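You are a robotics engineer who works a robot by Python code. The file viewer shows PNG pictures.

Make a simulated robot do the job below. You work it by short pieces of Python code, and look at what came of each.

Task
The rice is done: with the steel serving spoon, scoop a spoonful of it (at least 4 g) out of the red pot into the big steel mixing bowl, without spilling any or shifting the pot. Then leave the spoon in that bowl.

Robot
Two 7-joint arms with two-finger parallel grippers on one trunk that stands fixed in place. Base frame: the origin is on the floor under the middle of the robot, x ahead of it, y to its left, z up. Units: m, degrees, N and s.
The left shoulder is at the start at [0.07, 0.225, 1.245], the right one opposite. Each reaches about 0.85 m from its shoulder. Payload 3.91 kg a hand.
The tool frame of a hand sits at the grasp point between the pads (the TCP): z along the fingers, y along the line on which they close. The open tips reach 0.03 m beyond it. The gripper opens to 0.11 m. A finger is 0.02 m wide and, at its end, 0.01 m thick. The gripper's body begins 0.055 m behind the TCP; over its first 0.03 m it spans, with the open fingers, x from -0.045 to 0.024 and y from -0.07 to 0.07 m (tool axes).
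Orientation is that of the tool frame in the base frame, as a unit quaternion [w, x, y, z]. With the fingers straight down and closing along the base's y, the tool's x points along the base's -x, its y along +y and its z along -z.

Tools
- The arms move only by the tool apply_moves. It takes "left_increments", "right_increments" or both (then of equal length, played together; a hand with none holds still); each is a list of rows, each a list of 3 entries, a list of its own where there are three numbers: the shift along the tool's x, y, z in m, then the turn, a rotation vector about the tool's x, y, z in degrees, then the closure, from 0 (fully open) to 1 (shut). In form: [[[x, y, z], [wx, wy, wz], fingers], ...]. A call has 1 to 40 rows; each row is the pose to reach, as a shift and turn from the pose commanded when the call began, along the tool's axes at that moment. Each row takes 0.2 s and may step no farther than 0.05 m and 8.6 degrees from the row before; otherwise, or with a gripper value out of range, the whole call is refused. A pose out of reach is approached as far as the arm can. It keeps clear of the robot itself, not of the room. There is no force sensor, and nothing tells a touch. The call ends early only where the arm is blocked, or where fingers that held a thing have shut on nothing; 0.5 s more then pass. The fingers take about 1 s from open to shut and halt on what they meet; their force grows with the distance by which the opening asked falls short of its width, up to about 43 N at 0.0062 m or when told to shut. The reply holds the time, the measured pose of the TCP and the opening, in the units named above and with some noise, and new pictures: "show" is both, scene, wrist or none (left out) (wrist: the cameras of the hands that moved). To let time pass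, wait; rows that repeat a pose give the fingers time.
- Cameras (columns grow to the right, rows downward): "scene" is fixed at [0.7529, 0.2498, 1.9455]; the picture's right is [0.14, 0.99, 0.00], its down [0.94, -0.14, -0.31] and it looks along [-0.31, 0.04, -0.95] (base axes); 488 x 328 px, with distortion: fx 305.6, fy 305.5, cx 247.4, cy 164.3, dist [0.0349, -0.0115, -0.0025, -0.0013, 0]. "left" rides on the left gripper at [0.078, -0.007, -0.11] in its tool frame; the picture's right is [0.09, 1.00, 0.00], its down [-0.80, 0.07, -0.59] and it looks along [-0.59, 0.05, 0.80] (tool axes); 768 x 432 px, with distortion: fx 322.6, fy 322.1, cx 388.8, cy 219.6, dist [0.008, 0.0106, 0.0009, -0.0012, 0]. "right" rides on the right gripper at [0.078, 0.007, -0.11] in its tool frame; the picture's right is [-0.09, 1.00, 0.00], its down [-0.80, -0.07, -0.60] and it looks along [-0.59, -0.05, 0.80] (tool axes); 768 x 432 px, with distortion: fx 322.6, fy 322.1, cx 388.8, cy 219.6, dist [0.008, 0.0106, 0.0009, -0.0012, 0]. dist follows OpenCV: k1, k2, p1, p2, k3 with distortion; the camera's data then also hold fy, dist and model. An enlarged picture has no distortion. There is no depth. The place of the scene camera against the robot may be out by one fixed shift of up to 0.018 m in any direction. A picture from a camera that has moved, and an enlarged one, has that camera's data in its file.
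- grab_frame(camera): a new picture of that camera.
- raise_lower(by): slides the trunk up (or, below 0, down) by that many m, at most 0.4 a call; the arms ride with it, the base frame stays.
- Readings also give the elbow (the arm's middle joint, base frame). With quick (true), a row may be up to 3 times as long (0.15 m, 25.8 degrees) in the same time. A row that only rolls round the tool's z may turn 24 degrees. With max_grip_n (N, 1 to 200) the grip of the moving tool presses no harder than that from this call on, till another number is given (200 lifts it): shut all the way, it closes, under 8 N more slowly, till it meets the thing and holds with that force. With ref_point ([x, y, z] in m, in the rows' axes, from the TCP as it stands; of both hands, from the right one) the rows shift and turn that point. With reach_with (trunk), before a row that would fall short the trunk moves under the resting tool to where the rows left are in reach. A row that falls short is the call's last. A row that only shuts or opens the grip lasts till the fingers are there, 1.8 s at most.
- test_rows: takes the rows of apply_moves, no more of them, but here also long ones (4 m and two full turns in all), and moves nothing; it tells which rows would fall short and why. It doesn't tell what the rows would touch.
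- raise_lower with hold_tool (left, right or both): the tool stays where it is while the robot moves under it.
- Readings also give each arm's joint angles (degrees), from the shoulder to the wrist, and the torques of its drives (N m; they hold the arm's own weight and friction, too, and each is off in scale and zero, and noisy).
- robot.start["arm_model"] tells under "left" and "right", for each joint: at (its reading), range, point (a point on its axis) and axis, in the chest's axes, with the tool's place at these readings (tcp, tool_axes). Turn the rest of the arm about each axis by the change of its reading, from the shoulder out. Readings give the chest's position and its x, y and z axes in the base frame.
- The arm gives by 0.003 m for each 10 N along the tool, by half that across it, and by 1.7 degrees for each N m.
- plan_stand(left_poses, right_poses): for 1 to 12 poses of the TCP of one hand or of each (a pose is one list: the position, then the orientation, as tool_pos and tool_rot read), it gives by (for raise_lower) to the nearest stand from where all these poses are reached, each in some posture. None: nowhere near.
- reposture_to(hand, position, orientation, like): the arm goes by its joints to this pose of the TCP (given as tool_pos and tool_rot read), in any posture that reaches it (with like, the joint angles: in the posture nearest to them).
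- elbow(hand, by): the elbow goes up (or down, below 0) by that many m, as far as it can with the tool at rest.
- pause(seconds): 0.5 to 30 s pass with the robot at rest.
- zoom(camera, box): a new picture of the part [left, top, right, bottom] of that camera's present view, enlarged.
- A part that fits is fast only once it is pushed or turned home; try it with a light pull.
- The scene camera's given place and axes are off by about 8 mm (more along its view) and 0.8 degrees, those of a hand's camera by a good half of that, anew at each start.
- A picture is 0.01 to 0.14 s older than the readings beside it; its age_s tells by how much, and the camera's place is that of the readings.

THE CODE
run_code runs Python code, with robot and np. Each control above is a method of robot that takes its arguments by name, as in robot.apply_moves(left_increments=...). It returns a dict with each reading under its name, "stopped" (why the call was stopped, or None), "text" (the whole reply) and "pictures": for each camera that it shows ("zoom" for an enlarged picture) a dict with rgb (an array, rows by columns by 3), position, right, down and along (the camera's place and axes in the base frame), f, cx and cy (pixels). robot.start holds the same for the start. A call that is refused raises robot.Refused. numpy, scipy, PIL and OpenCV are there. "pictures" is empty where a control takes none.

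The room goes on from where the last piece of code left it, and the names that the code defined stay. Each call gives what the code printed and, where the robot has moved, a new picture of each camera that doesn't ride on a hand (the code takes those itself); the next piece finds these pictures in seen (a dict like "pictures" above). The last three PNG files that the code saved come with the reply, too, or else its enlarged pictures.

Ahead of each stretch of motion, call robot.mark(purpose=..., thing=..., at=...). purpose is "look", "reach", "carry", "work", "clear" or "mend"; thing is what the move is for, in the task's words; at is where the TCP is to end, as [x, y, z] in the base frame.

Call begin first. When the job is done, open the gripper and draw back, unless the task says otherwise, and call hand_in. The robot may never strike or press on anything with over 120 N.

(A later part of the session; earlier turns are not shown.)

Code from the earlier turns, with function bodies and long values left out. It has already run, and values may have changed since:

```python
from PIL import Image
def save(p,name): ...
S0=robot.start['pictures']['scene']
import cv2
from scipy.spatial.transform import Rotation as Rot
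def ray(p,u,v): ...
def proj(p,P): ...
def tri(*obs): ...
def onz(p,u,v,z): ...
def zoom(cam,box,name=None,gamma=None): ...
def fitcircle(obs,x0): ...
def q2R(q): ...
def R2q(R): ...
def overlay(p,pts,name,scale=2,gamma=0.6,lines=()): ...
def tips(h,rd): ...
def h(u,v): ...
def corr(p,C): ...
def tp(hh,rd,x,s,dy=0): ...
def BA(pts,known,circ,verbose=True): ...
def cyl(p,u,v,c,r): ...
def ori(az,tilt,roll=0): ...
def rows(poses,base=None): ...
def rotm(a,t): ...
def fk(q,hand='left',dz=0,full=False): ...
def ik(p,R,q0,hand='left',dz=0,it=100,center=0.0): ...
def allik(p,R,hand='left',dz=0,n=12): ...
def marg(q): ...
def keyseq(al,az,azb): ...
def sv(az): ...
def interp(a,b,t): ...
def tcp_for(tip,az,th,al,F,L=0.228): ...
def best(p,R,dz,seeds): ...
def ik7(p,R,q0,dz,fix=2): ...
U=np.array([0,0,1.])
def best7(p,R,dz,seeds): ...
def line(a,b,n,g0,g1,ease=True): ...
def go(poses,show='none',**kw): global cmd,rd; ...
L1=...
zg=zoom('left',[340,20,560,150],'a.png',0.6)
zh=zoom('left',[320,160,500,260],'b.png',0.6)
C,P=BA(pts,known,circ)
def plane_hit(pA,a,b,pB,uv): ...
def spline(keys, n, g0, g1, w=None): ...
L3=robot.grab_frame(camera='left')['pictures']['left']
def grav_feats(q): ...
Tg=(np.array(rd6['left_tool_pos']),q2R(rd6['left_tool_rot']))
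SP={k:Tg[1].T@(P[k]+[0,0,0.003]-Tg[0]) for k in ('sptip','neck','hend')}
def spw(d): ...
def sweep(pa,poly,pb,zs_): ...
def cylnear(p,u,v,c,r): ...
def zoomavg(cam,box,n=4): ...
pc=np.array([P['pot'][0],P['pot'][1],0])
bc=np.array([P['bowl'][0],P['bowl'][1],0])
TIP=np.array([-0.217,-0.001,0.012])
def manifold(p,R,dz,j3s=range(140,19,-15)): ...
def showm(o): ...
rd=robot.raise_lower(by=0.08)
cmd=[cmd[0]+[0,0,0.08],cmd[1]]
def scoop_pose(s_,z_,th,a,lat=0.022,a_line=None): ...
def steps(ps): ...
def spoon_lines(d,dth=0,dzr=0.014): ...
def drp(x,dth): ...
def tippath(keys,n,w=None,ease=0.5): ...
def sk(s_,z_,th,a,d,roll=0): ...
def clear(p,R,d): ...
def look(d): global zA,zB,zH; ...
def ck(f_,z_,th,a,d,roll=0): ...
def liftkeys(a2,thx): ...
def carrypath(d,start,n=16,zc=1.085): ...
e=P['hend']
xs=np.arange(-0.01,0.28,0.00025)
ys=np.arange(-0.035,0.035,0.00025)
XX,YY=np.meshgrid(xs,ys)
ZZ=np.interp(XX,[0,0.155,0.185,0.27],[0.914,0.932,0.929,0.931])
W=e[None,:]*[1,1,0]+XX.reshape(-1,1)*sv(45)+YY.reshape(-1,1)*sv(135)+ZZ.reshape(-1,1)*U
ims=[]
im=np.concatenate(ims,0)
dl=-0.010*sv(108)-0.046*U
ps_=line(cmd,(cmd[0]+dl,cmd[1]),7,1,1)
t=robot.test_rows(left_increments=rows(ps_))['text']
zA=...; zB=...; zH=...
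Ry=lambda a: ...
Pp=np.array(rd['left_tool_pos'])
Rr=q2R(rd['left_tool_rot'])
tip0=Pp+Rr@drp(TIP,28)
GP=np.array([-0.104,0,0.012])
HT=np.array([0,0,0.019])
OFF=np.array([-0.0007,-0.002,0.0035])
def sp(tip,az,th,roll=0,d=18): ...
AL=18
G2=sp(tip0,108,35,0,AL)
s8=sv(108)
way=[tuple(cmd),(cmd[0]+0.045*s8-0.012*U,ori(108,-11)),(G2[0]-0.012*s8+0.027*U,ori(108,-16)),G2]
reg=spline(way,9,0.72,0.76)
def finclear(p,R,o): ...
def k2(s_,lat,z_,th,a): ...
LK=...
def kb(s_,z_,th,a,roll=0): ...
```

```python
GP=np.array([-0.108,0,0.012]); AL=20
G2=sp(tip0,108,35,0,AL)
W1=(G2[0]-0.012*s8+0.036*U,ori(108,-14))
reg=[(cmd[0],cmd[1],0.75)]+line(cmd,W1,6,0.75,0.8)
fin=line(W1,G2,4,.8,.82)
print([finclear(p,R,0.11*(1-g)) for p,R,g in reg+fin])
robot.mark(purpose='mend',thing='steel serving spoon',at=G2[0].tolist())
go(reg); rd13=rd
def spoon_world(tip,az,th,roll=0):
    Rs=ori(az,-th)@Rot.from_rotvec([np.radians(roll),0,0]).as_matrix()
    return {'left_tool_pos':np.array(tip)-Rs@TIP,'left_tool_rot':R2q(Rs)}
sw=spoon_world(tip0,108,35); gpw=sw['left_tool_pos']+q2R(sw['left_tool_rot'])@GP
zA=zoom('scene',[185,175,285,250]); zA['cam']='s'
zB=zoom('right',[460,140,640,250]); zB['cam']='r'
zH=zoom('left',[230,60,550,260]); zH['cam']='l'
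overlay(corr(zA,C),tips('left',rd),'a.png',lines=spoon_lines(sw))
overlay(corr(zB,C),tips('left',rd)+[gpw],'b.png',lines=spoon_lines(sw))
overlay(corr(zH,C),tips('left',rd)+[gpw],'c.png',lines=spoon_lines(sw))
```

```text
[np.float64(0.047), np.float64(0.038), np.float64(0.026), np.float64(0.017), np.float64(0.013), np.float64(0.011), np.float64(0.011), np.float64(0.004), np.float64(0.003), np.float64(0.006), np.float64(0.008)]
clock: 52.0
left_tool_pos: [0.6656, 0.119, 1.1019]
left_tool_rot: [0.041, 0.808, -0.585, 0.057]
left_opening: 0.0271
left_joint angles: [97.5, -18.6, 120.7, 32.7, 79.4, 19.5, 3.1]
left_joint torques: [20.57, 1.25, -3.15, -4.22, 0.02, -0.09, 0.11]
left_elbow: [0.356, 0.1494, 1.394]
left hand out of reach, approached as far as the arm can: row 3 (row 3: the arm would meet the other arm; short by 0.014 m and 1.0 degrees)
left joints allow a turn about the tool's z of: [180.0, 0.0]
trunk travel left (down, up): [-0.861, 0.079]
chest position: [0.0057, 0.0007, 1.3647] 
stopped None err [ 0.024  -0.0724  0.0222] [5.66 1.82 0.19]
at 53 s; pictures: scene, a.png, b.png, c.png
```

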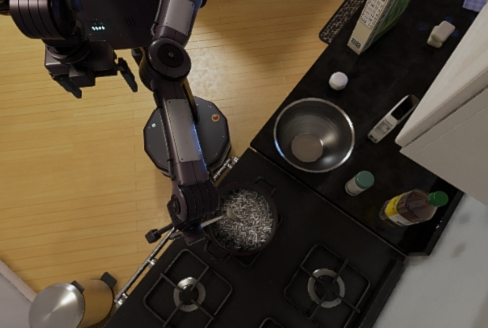

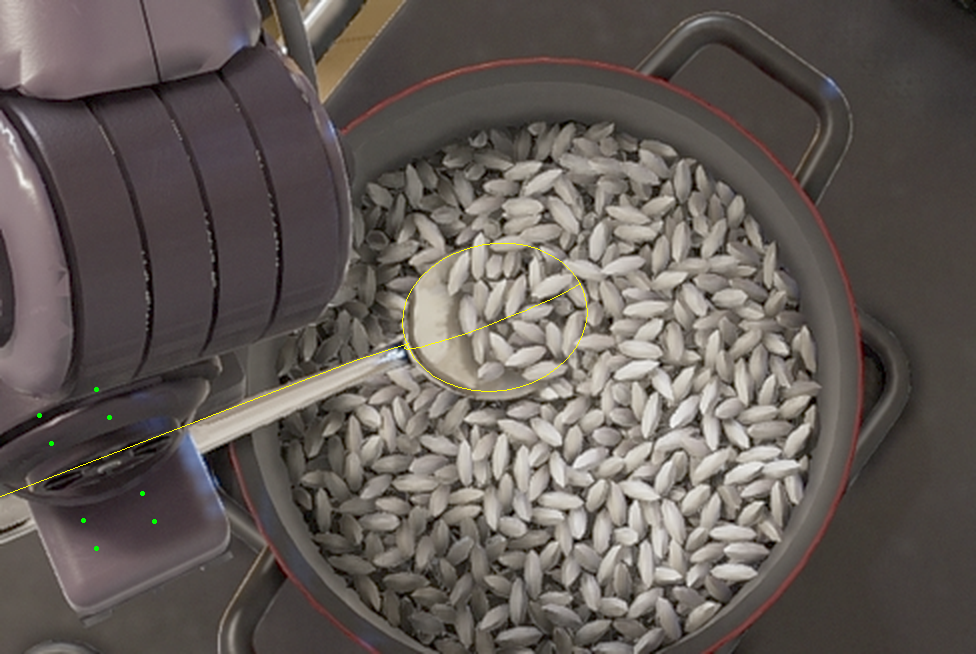

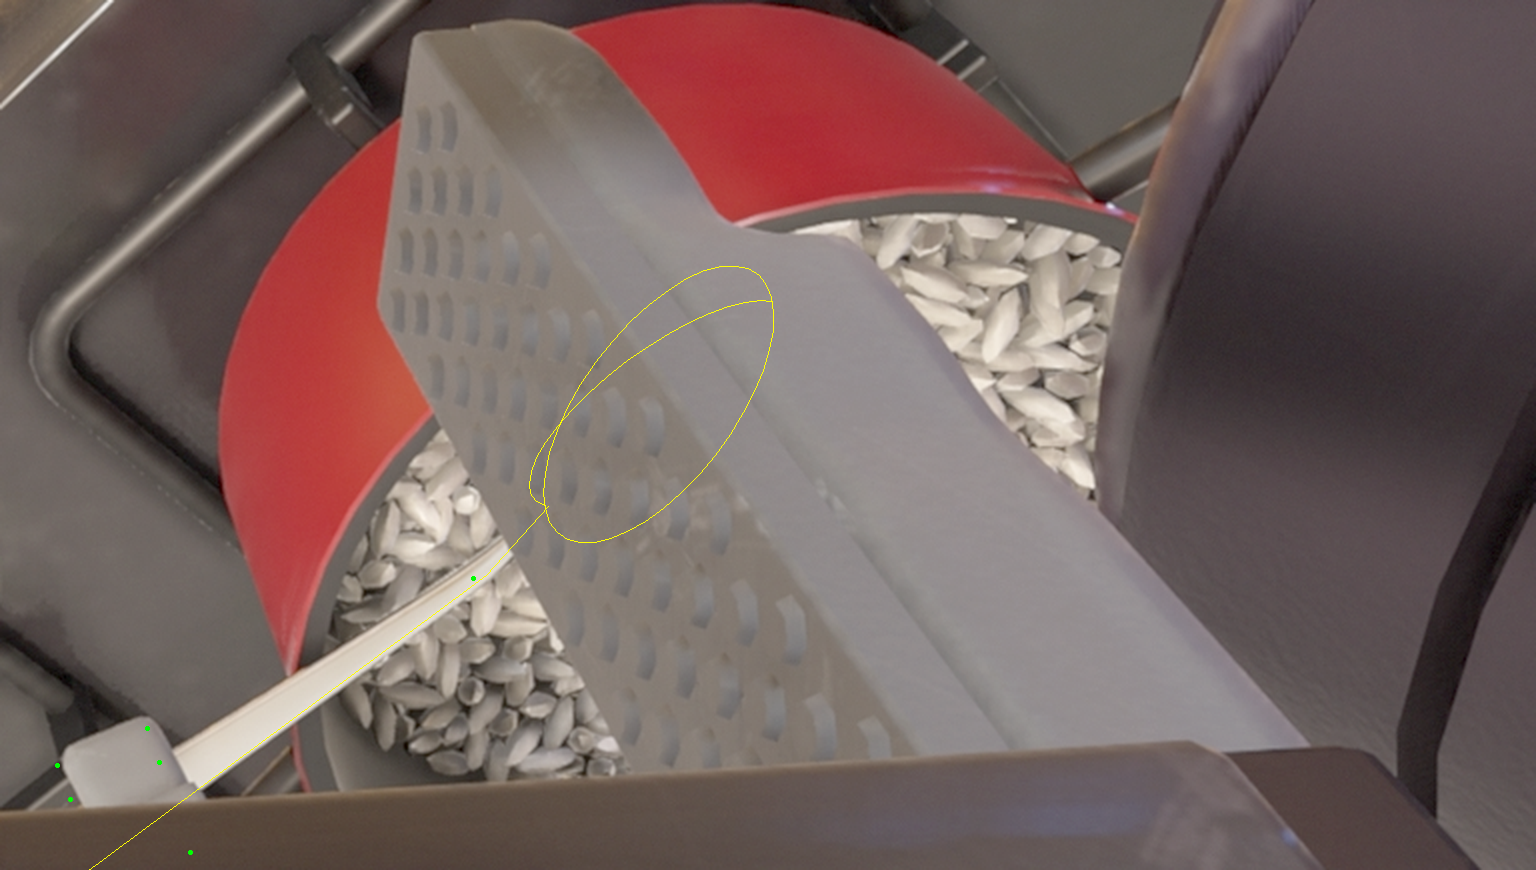

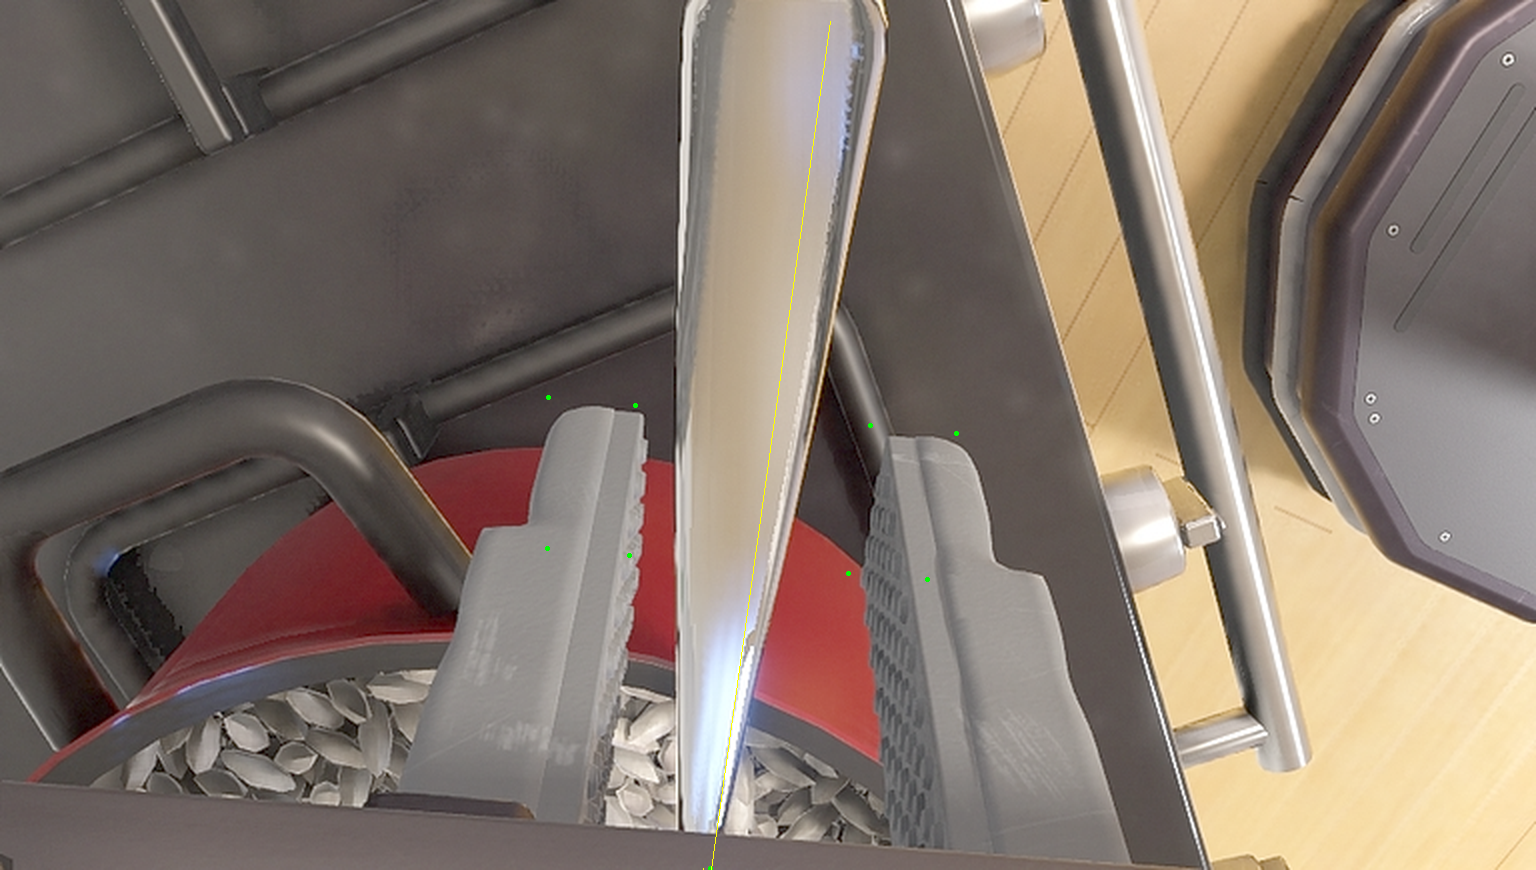

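```python
cmd=[np.array(rd['left_tool_pos'])-OFF,q2R(rd['left_tool_rot'])]
rc=[np.array(rd['right_tool_pos']),q2R(rd['right_tool_rot'])]
for yaw in (-15,-22,-30):
    tg=(rc[0]+[0,-0.10,0],ori(yaw,0))
    rr=rows(line(rc,tg,5,0,0),rc)
    t=robot.test_rows(right_increments=rr)['text'];print(yaw,t)
    if t.startswith('every'): break
if t.startswith('every'):
    robot.mark(purpose='mend',thing='room for the arm that holds the steel serving spoon',at=tg[0].tolist())
    rd=robot.apply_moves(right_increments=rr,show='wrist'); print(rd['text'])
    R2=rd['pictures']['right'];R2['cam']='r';overlay(R2,[],'a.png')
```

```text
-15 right hand would fall short: row 1, 2, 3, 4, 5 (row 1: joint 5, 7 at its end (1 is at the shoulder); short by 0.007 m and 1.0 degrees; another posture of the arm reaches the last pose; with reach_with the robot looks for a place from which the rows are in reach)
-22 right hand would fall short: row 1, 2, 3, 4, 5 (row 1: joint 5, 7 at its end (1 is at the shoulder); short by 0.013 m and 3.0 degrees; another posture of the arm reaches the last pose; with reach_with the robot looks for a place from which the rows are in reach)
-30 right hand would fall short: row 1, 2, 3, 4, 5 (row 1: joint 5, 7 at its end (1 is at the shoulder); short by 0.014 m and 4.0 degrees; another posture of the arm reaches the last pose; with reach_with the robot looks for a place from which the rows are in reach)
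at 53 s; pictures: scene
```

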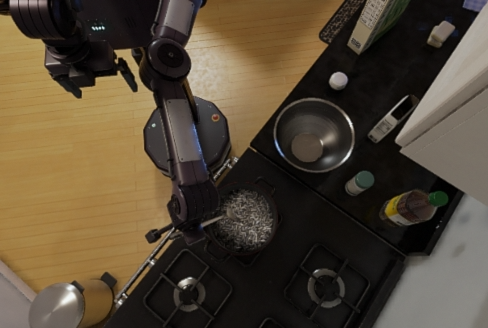

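```python
for yaw,dz_ in ((0,0),(0,-0.02),(5,-0.02),(10,-0.04)):
    tg=(rc[0]+[0,-0.13,dz_],ori(yaw,0))
    rr=rows(line(rc,tg,5,0,0),rc)
    t=robot.test_rows(right_increments=rr)['text'];print(yaw,t)
    if t.startswith('every'): break
if t.startswith('every'):
    robot.mark(purpose='mend',thing='room for the arm that holds the steel serving spoon',at=tg[0].tolist())
    rd=robot.apply_moves(right_increments=rr,show='wrist'); print(rd['text'])
    R2=rd['pictures']['right'];R2['cam']='r';overlay(R2,[],'a.png')
    tip1=tip0+[0.001,0,0]; G2=sp(tip1,108.7,35,0,AL)
    W1=(G2[0]-0.004*s8+0.034*U,ori(108.7,-14))
    reg=line(cmd,W1,5,0.75,0.8);fin=line(W1,G2,4,.8,.82)
    print([finclear(p,R,0.11*(1-g)) for p,R,g in reg+fin])
    print(robot.test_rows(left_increments=rows(reg+fin))['text'])
```

```text
0 every row is in reach
clock: 55.6
left_tool_pos: [0.6643, 0.1188, 1.1018]
left_tool_rot: [0.041, 0.808, -0.585, 0.056]
left_opening: 0.0271
left_joint angles: [97.7, -18.8, 120.6, 33.1, 79.4, 19.4, 3.0]
left_joint torques: [21.1, 0.3, -3.6, -3.68, 0.03, -0.16, 0.06]
left_elbow: [0.3547, 0.1454, 1.3943]
right_tool_pos: [0.3743, -0.1236, 1.3742]
right_tool_rot: [-0.001, 0.0, 1.0, 0.001]
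right_opening: 0.1102
right_joint angles: [160.6, 28.8, -119.6, 112.5, -78.8, 58.3, 162.8]
right_joint torques: [10.29, -0.77, 4.13, -5.72, 0.0, 0.05, 0.11]
right_elbow: [0.1699, -0.3515, 1.6175]
right joints allow a turn about the tool's z of: [10.0, -340.0]
trunk travel left (down, up): [-0.861, 0.079]
chest position: [0.0068, -0.0006, 1.3651]
chest axes: [[1.0, 0.0, -0.0044], [0.0, 1.0, 0.0005], [0.0044, -0.0005, 1.0]]
[np.float64(0.027), np.float64(0.017), np.float64(0.012), np.float64(0.012), np.float64(0.011), np.float64(0.007), np.float64(0.007), np.float64(0.008), np.float64(0.009)]
every row is in reach
at 56 s; pictures: scene, a.png
```

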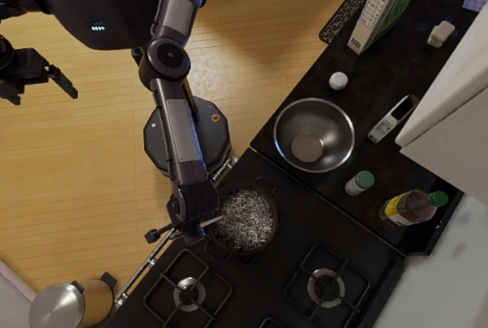

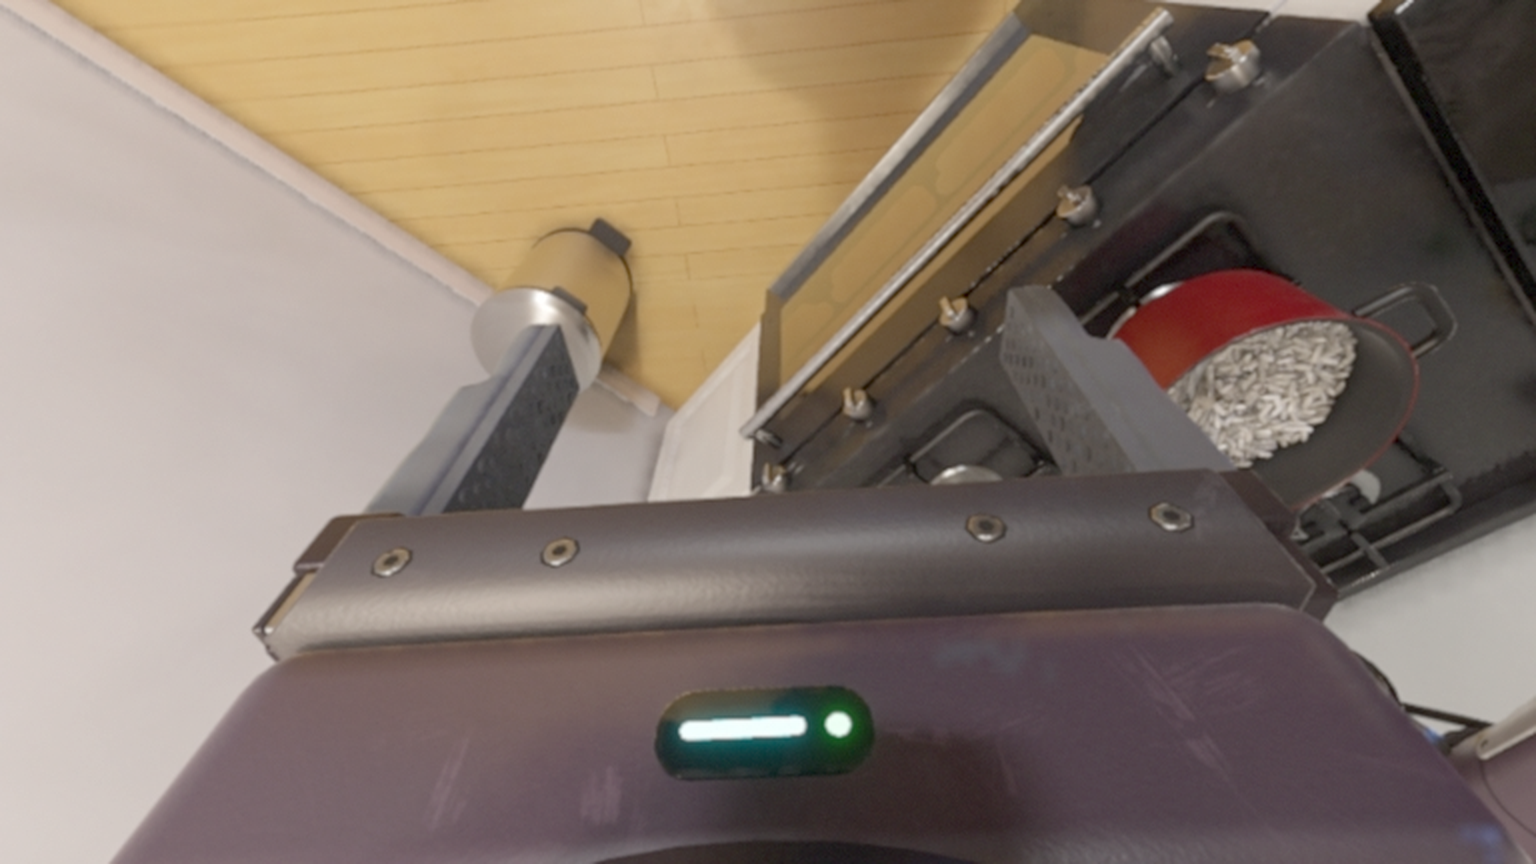

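```python
robot.mark(purpose='mend',thing='steel serving spoon',at=G2[0].tolist())
go(reg); rd14=rd
sw=spoon_world(tip1,108.7,35); gpw=sw['left_tool_pos']+q2R(sw['left_tool_rot'])@GP
a_=np.linspace(0,2*np.pi,90); rims=[np.stack([pc[0]+r_*np.cos(a_),pc[1]+r_*np.sin(a_),1.0445+0*a_],1) for r_ in (0.099,0.1078)]
zH=zoom('left',[230,60,550,260]); zH['cam']='l'
overlay(corr(zH,C),tips('left',rd)+[gpw],'c.png',lines=spoon_lines(sw)+rims)
print('neck',proj(corr(zH,C),gpw))
```

```text
clock: 57.7
left_tool_pos: [0.6397, 0.1981, 1.0797]
left_tool_rot: [0.068, 0.806, -0.58, 0.099]
left_opening: 0.0229
left_joint angles: [101.9, -17.8, 124.7, 55.9, 74.3, 13.2, -19.3]
left_joint torques: [20.04, 0.78, -5.14, -4.03, 0.25, -0.25, 0.05]
left_elbow: [0.358, 0.1497, 1.412]
left joints allow a turn about the tool's z of: [160.0, -200.0]
trunk travel left (down, up): [-0.861, 0.079]
chest position: [0.0067, -0.0001, 1.3652] 
stopped None err [-0.0014 -0.0012  0.002 ] [ 0.29 -0.22 -0.14]
neck [[377.10088023 250.60307656]]
at 58 s; pictures: scene, c.png
```

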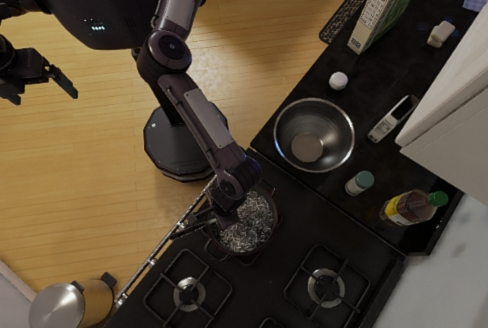

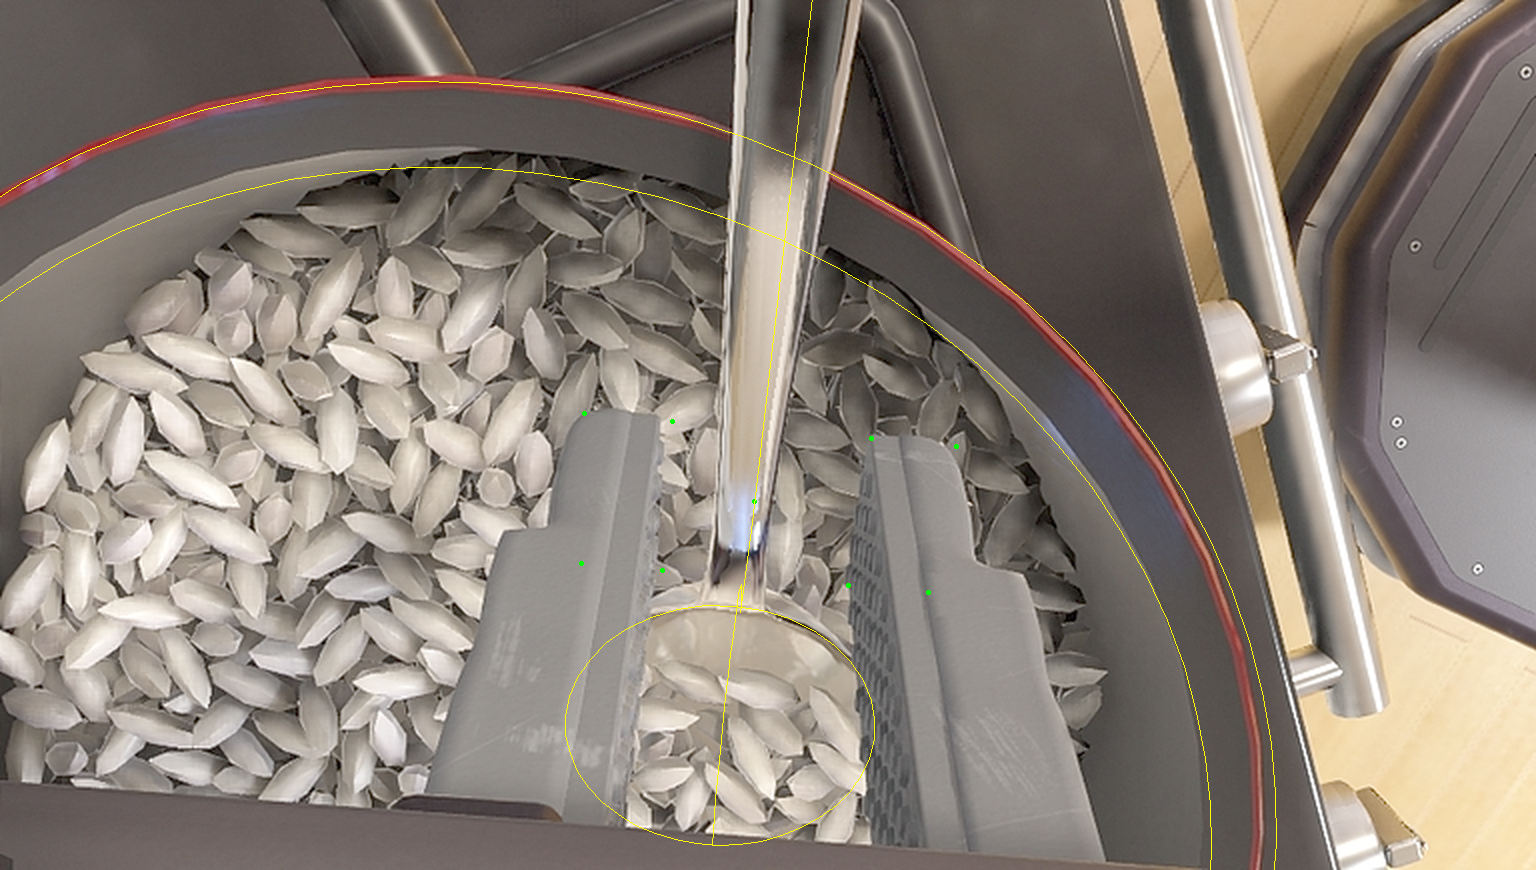

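```python
OFF=np.array([-0.0014,-0.0012,0.002])
tip1=tip1+[0.0002,0,0]; AZ1=109.2
G2=sp(tip1,AZ1,35,0,AL)
fin=line(cmd,G2,4,.8,.8)+[(*G2,1.0)]
print([finclear(p,R,0.023) for p,R,g in fin])
t=robot.test_rows(left_increments=rows(fin))['text'];print(t)
if t.startswith('every'):
    go(fin); rd15=rd
    sw=spoon_world(tip1,AZ1,35); gpw=sw['left_tool_pos']+q2R(sw['left_tool_rot'])@GP
    zH15=zoom('left',[200,0,580,260]); zH15['cam']='l'
    overlay(corr(zH15,C),tips('left',rd)+[gpw],'c.png',lines=spoon_lines(sw)+rims)
    zB=zoom('right',[540,140,720,250]); zB['cam']='r'
    overlay(corr(zB,C),tips('left',rd)+[gpw],'b.png',lines=spoon_lines(sw))
```

```text
[np.float64(0.006), np.float64(0.007), np.float64(0.008), np.float64(0.009), np.float64(0.009)]
every row is in reach
clock: 60.1
left_tool_pos: [0.64, 0.2027, 1.0475]
left_tool_rot: [0.074, 0.808, -0.575, 0.106]
left_opening: 0.0081
left_joint angles: [98.2, -16.3, 125.3, 54.2, 71.9, 11.1, -20.1]
left_joint torques: [20.26, 0.33, -5.14, -3.87, 0.27, -0.23, 0.08]
left_elbow: [0.36, 0.1572, 1.3976]
left joints allow a turn about the tool's z of: [160.0, -200.0]
trunk travel left (down, up): [-0.861, 0.079]
chest position: [0.0068, -0.0001, 1.3652] 
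stopped None err [-0.0015  0.0002  0.0023] [ 0.18 -0.08 -0.06]
at 62 s; pictures: scene, c.png, b.png
```

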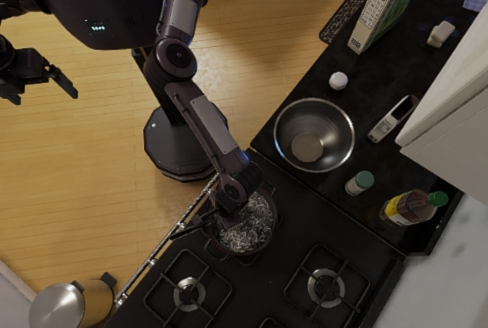

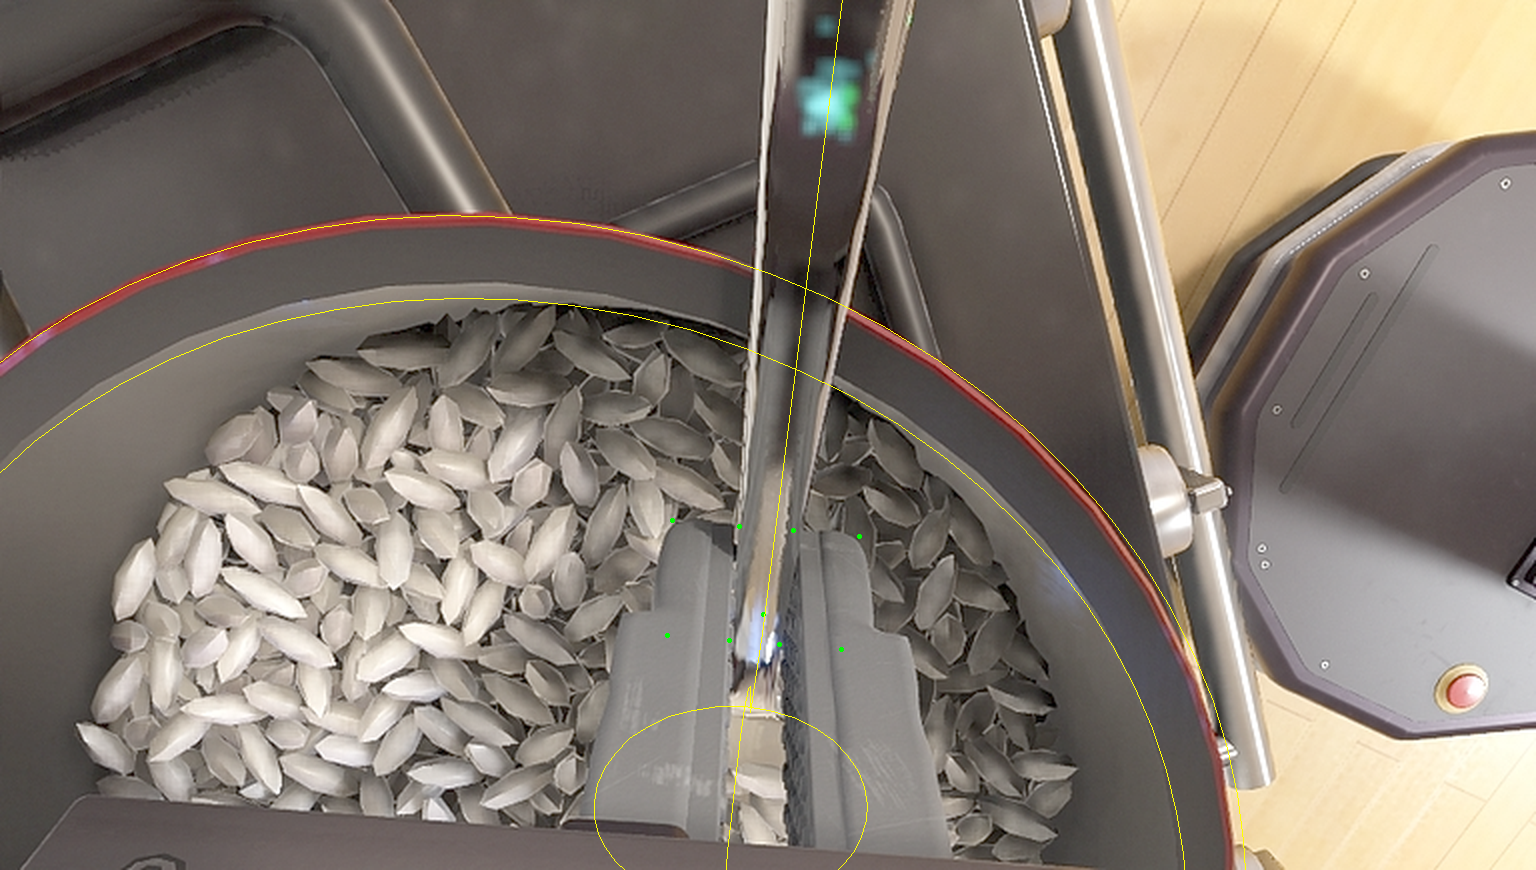

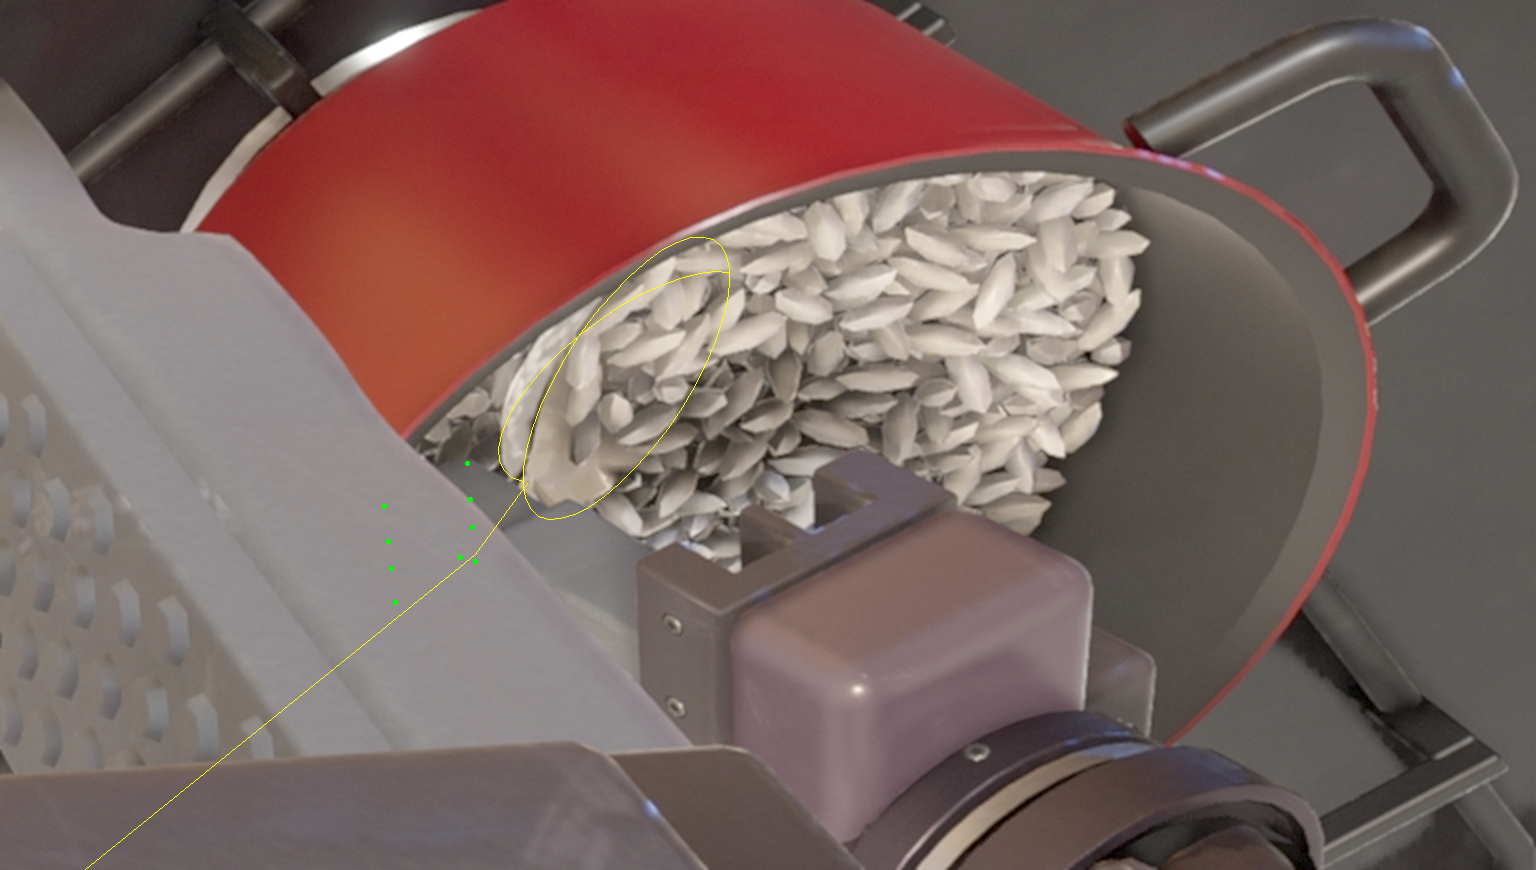

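```python
def spoon_from_tool(p,R,d=None):
    Rs=R@Ry(AL if d is None else d); return p+R@HT-Rs@GP,Rs
def clear2(p,R,c=pc,ri=0.100,ro=0.108,zr_=1.0445):
    o,Rs=spoon_from_tool(p+OFF,R)
    und=np.array([[x,y,0.0305-0.0165*min(1,(0.05-x)/0.16)] for x in np.linspace(-0.13,0.05,90) for y in(-.005,.005)]+[[x,0,0.03] for x in np.linspace(-0.2,-0.15,12)]+[[-0.217,0,0.016]])
    X=o+und@Rs.T; r_=np.linalg.norm((X-c)[:,:2],axis=1)
    return np.hypot(np.maximum(0,np.maximum(ri-r_,r_-ro)),np.maximum(0,X[:,2]-zr_)).min().round(3)
LK=[[*tip1,AZ1,35,0,AL],k2(0.064,0.027,0.960,34,110),k2(0.069,0.026,0.976,29,111),k2(0.07,0.025,0.992,24,112),k2(0.07,0.025,1.011,18,113),k2(0.068,0.025,1.04,10,115),k2(0.062,0.025,1.072,6,117)]
lift=tippath(LK,20)
print([float(clear2(p,R)) for p,R,g in [(*cmd,1)]+lift])
t=robot.test_rows(left_increments=rows(lift))['text'];print(t)
def look2():
    global zA,zB,zH
    o,Rs=spoon_from_tool(np.array(rd['left_tool_pos']),q2R(rd['left_tool_rot'])); sw={'left_tool_pos':o,'left_tool_rot':R2q(Rs)}
    u,v=proj(corr(S0,C),o+Rs@[-0.176,0,0.014])[0].astype(int).tolist()
    zA=zoom('scene',[u-40,v-28,u+40,v+28]); zA['cam']='s'
    zH=zoom('left',[200,0,580,260]); zH['cam']='l'
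    zB=zoom('right',[560,150,740,260]); zB['cam']='r'
    overlay(corr(zA,C),[],'a.png',lines=spoon_lines(sw)[:1])
    overlay(corr(zB,C),[],'b.png',lines=spoon_lines(sw)[:1])
    overlay(corr(zH,C),[],'c.png',lines=spoon_lines(sw)[:1])
if t.startswith('every'):
    robot.mark(purpose='work',thing='rice in the red pot',at=lift[-1][0].tolist())
    go(lift); rd16=rd; look2()
```

```text
[0.001, 0.002, 0.004, 0.007, 0.009, 0.01, 0.01, 0.011, 0.011, 0.011, 0.011, 0.011, 0.012, 0.012, 0.014, 0.016, 0.02, 0.024, 0.029, 0.033, 0.037]
every row is in reach
clock: 69.4
left_tool_pos: [0.6583, 0.2132, 1.1037]
left_tool_rot: [-0.066, 0.847, -0.517, -0.104]
left_opening: 0.0081
left_joint angles: [99.3, -8.8, 144.8, 30.1, 65.1, 63.9, -1.5]
left_joint torques: [22.38, 0.22, -1.93, -6.73, 0.02, 0.37, 0.06]
left_elbow: [0.3658, 0.1902, 1.3988]
left joints allow a turn about the tool's z of: [170.0, -180.0]
trunk travel left (down, up): [-0.861, 0.079]
chest position: [0.007, -0.0002, 1.3653] 
stopped None err [-0.0014 -0.0004  0.0039] [ 0.24 -0.15  0.17]
at 69 s; pictures: scene, a.png, b.png, c.png
```

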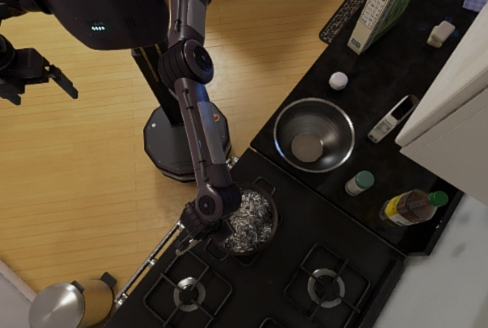

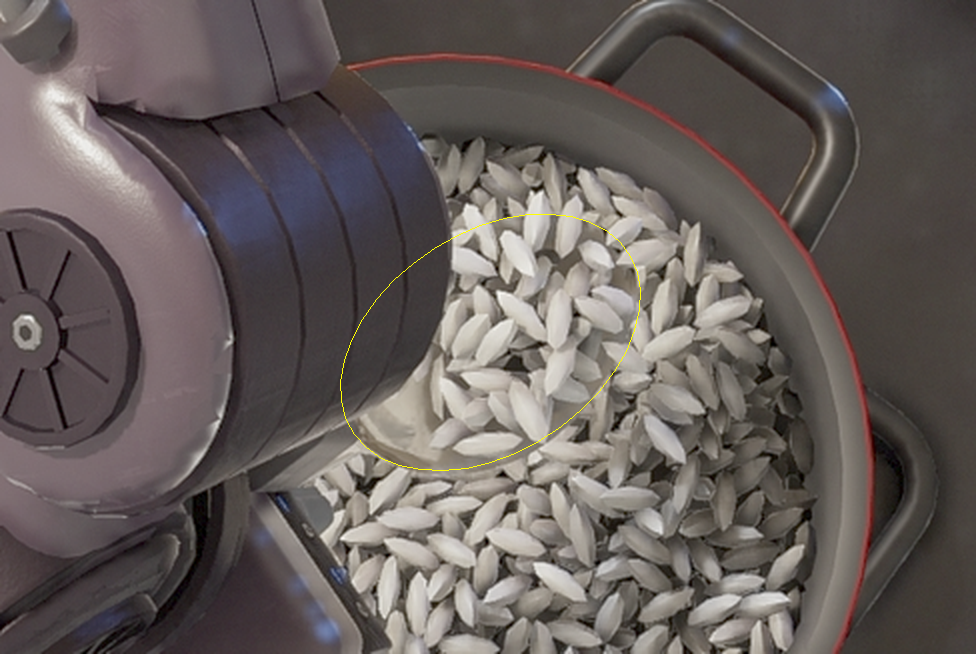

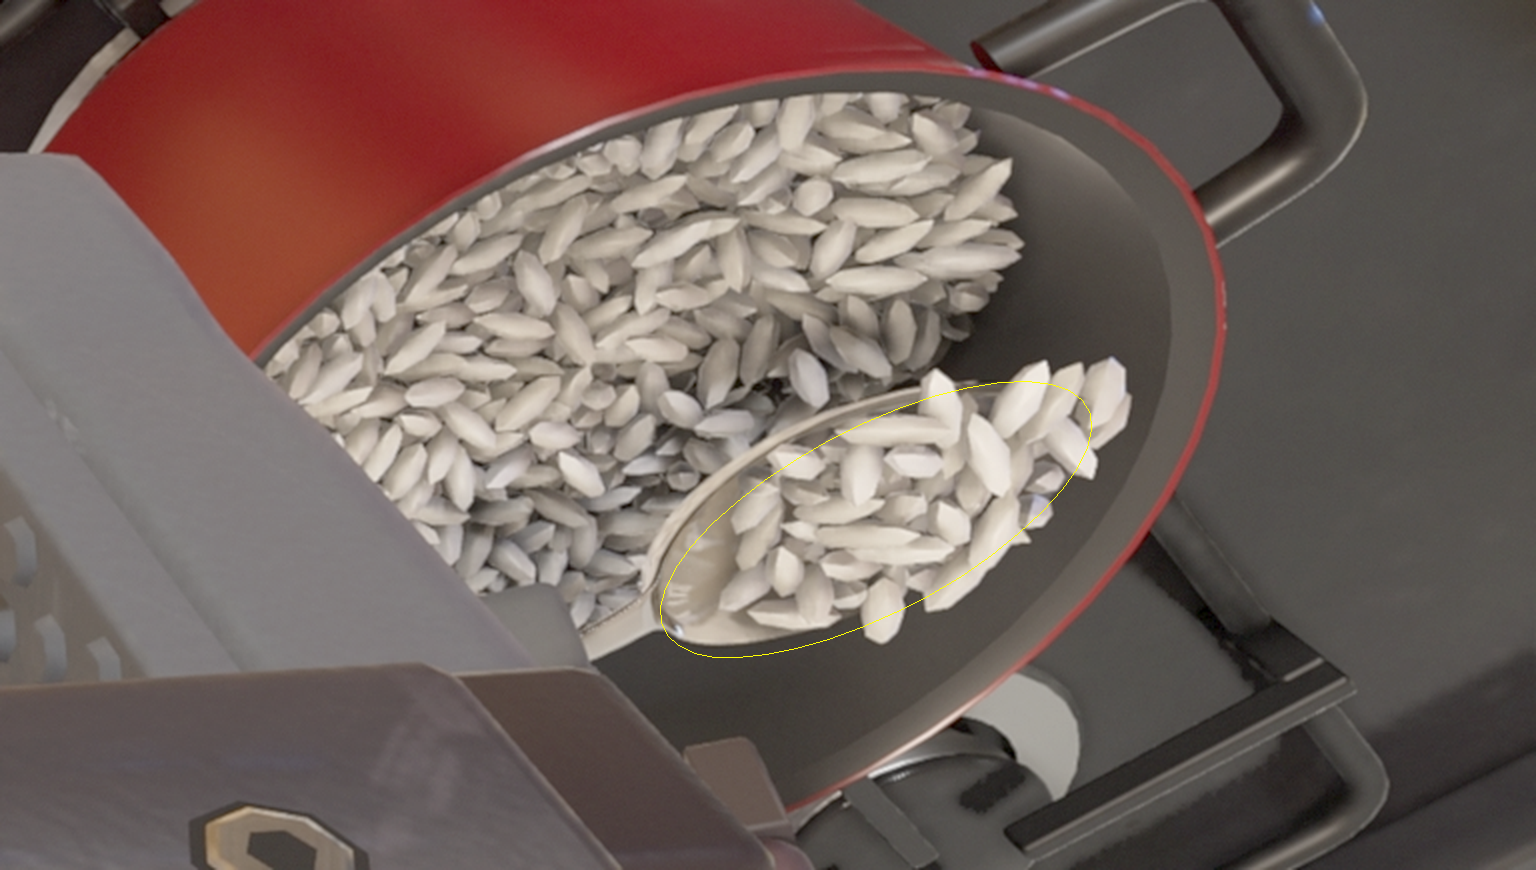

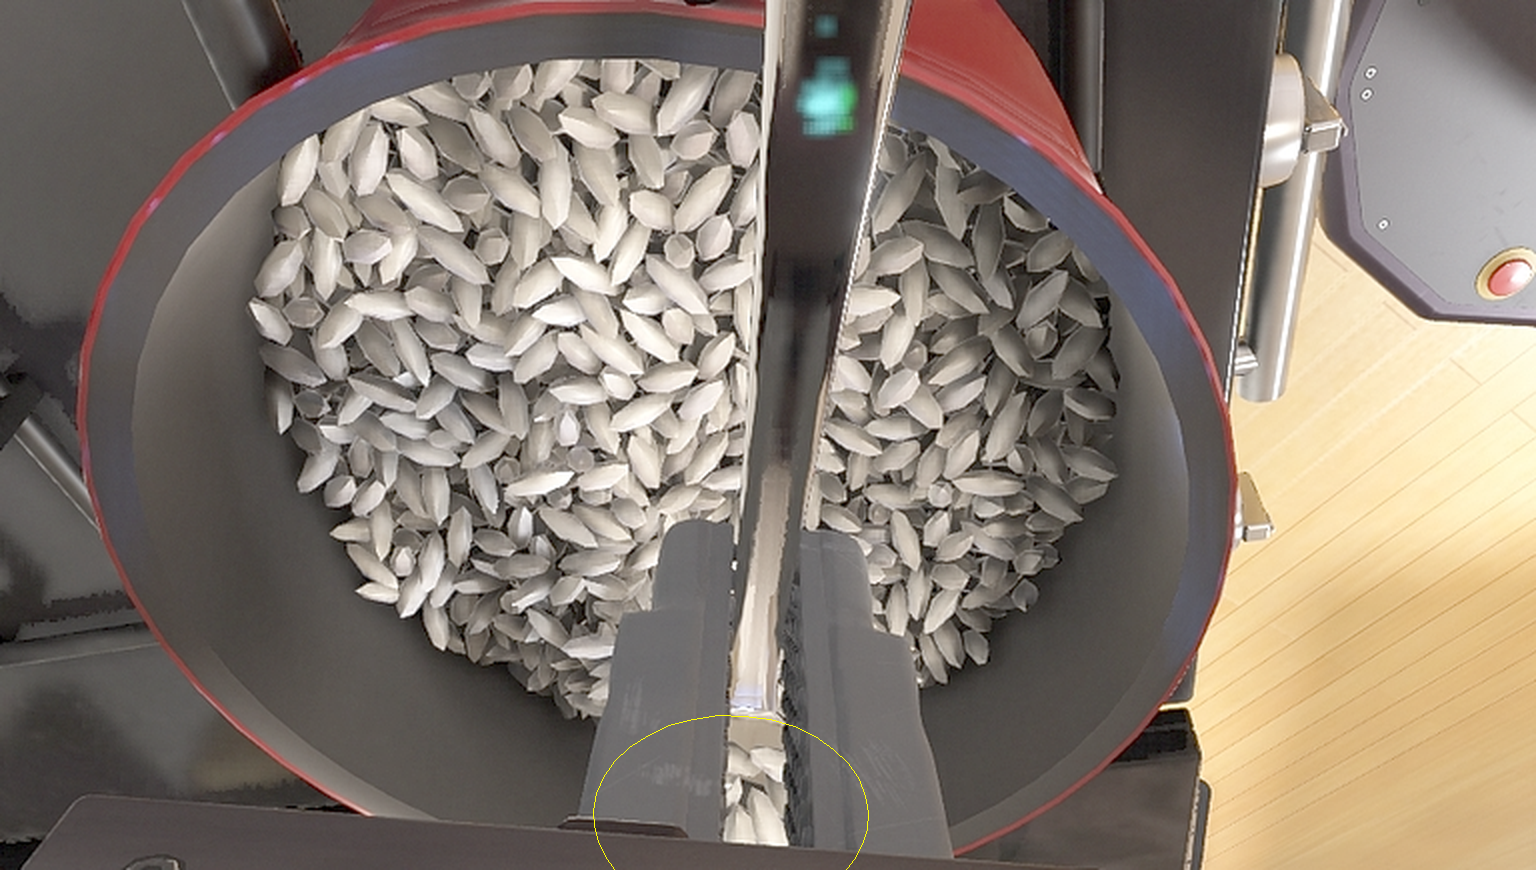

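```python
zB1=zoom('right',[620,180,720,240],'b.png',1.0)
zA1=zoom('scene',[220,185,275,225],'a.png',0.9)
def k3(s_,lat,z_,th,a): return k2(s_,lat,z_,th,a)
for a,th in ((110,-3),(105,-6),(100,-10),(95,-12)):
    cen=pc+0.025*s8+0.022*sv(198)
    ks=[LK[-1],[*(cen+0.04*sv(a)+1.08*U),a,th,0,AL]]
    ps_=tippath(ks,5)
    ks2=[ks[-1],[*((cen+bc)/2+0.04*sv(122)+1.085*U),122,th,0,AL],kb(0.04,1.08,th,135)]
    print(a,th,robot.test_rows(left_increments=rows(ps_+tippath(ks2,20)))['text'],ik7(*ps_[-1][:2],[100,0,143,60,60,10,-50.],0.122)[0].round())
```

```text
110 -3 left hand would fall short: row 10, 11, 12, 13, 14, 15, 16, 17, 18, 19, 20, 21, 22, 23, 24, 25 (row 10: the arm would meet the robot's body; short by 0.004 m and 0.0 degrees; another posture of the arm reaches the last pose; with reach_with the robot looks for a place from which the rows are in reach) [ 96. -13. 143.  29.  59.  70. -10.]
105 -6 left hand would fall short: row 10, 11, 12, 13, 14, 15, 16, 17, 18, 19, 20, 21, 22, 23, 24, 25 (row 10: the arm would meet the robot's body; short by 0.008 m and 1.0 degrees; another posture of the arm reaches the last pose; with reach_with the robot looks for a place from which the rows are in reach) [101. -20. 143.  43.  43.  66. -28.]
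100 -10 left hand would fall short: row 10, 11, 12, 13, 14, 15, 16, 17, 18, 19, 20, 21, 22, 23, 24, 25 (row 10: the arm would meet the robot's body; short by 0.014 m and 2.0 degrees; another posture of the arm reaches the last pose; with reach_with the robot looks for a place from which the rows are in reach) [102. -26. 143.  50.  32.  64. -40.]
95 -12 left hand would fall short: row 4, 5, 6, 7, 8, 9, 10, 11, 12, 13, 14, 15, 16, 17, 18, 19, 20, 21, 22, 23, 24, 25 (row 4: the arm would meet the robot's body; short by 0.005 m and 3.0 degrees; another posture of the arm reaches the last pose; with reach_with the robot looks for a place from which the rows are in reach) [103. -30. 143.  56.  26.  60. -49.]
at 69 s; pictures: scene, b.png, a.png
```

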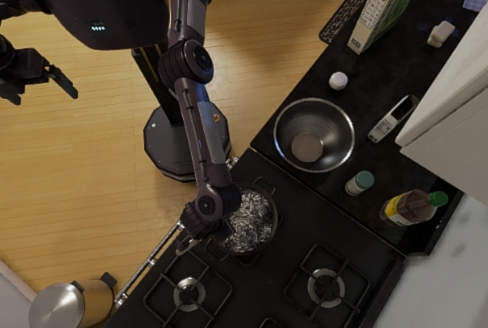

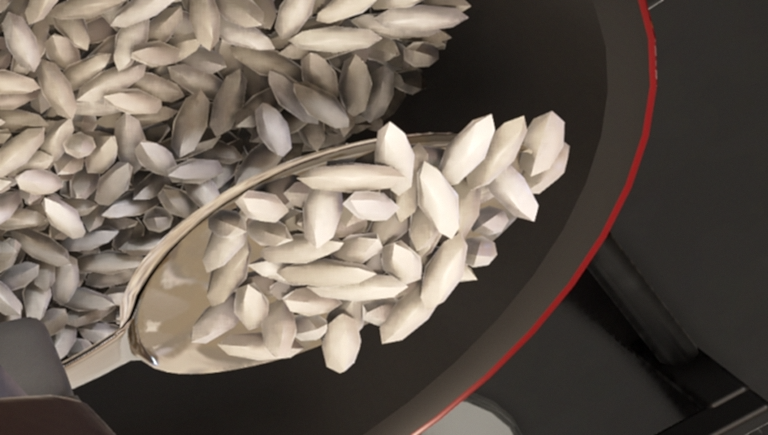

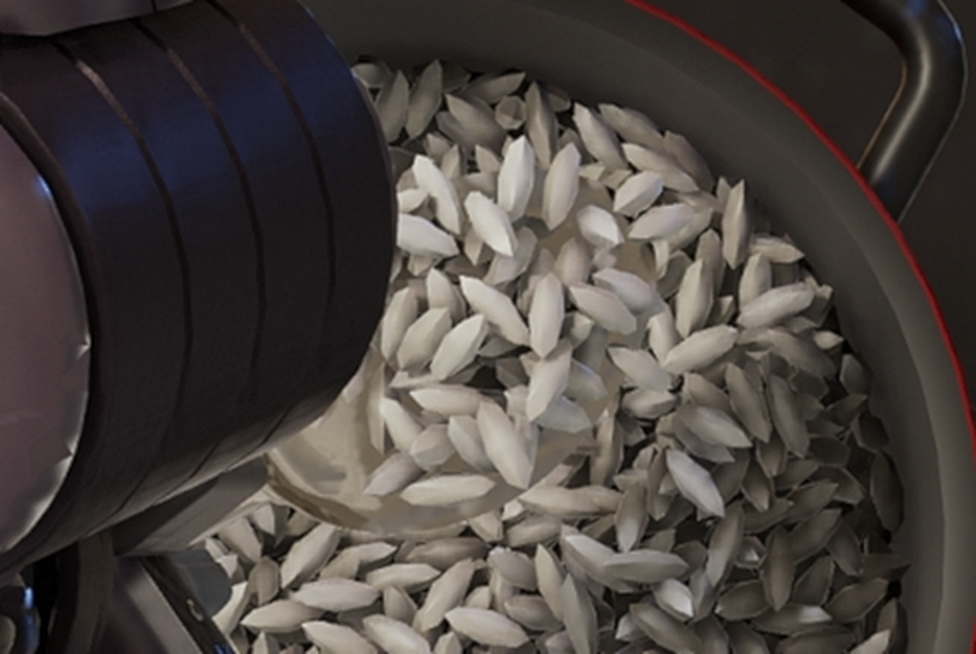

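```python
def K(k): return (*sp(k[:3],*k[3:]),1)
sh=[k2(0.060,0.024,1.064,9,117),k2(0.056,0.023,1.055,13,117),k2(0.064,0.023,1.05,15,117),k2(0.046,0.023,1.05,15,117),k2(0.064,0.023,1.05,15,117),k2(0.046,0.023,1.05,15,117),k2(0.054,0.024,1.053,13,117),k2(0.059,0.025,1.061,10,117),k2(0.062,0.025,1.069,7,117),k2(0.063,0.025,1.073,6,117)]
sh=[K(k) for k in sh]
print([float(clear2(p,R)) for p,R,g in sh])
t=robot.test_rows(left_increments=rows(sh))['text'];print(t)
if t.startswith('every'):
    robot.mark(purpose='work',thing='spoonful of rice',at=sh[-1][0].tolist())
    go(sh); rd17=rd
    zB1=zoom('right',[620,180,720,240],'b.png',1.0)
    zA1=zoom('scene',[220,185,275,225],'a.png',0.9)
```

```text
[0.037, 0.039, 0.033, 0.038, 0.033, 0.038, 0.037, 0.037, 0.037, 0.038]
every row is in reach
clock: 71.7
left_tool_pos: [0.6584, 0.2148, 1.1037]
left_tool_rot: [-0.063, 0.845, -0.52, -0.105]
left_opening: 0.008
left_joint angles: [98.8, -8.0, 145.1, 28.5, 66.4, 64.7, -0.6]
left_joint torques: [22.8, -0.1, -2.37, -6.55, 0.04, 0.35, 0.09]
left_elbow: [0.3684, 0.1984, 1.394]
left joints allow a turn about the tool's z of: [180.0, -180.0]
trunk travel left (down, up): [-0.861, 0.079]
chest position: [0.0071, 0.0003, 1.3656] 
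stopped None err [-0.001   0.0002  0.0029] [-0.01  0.17 -0.2 ]
at 72 s; pictures: scene, b.png, a.png
```

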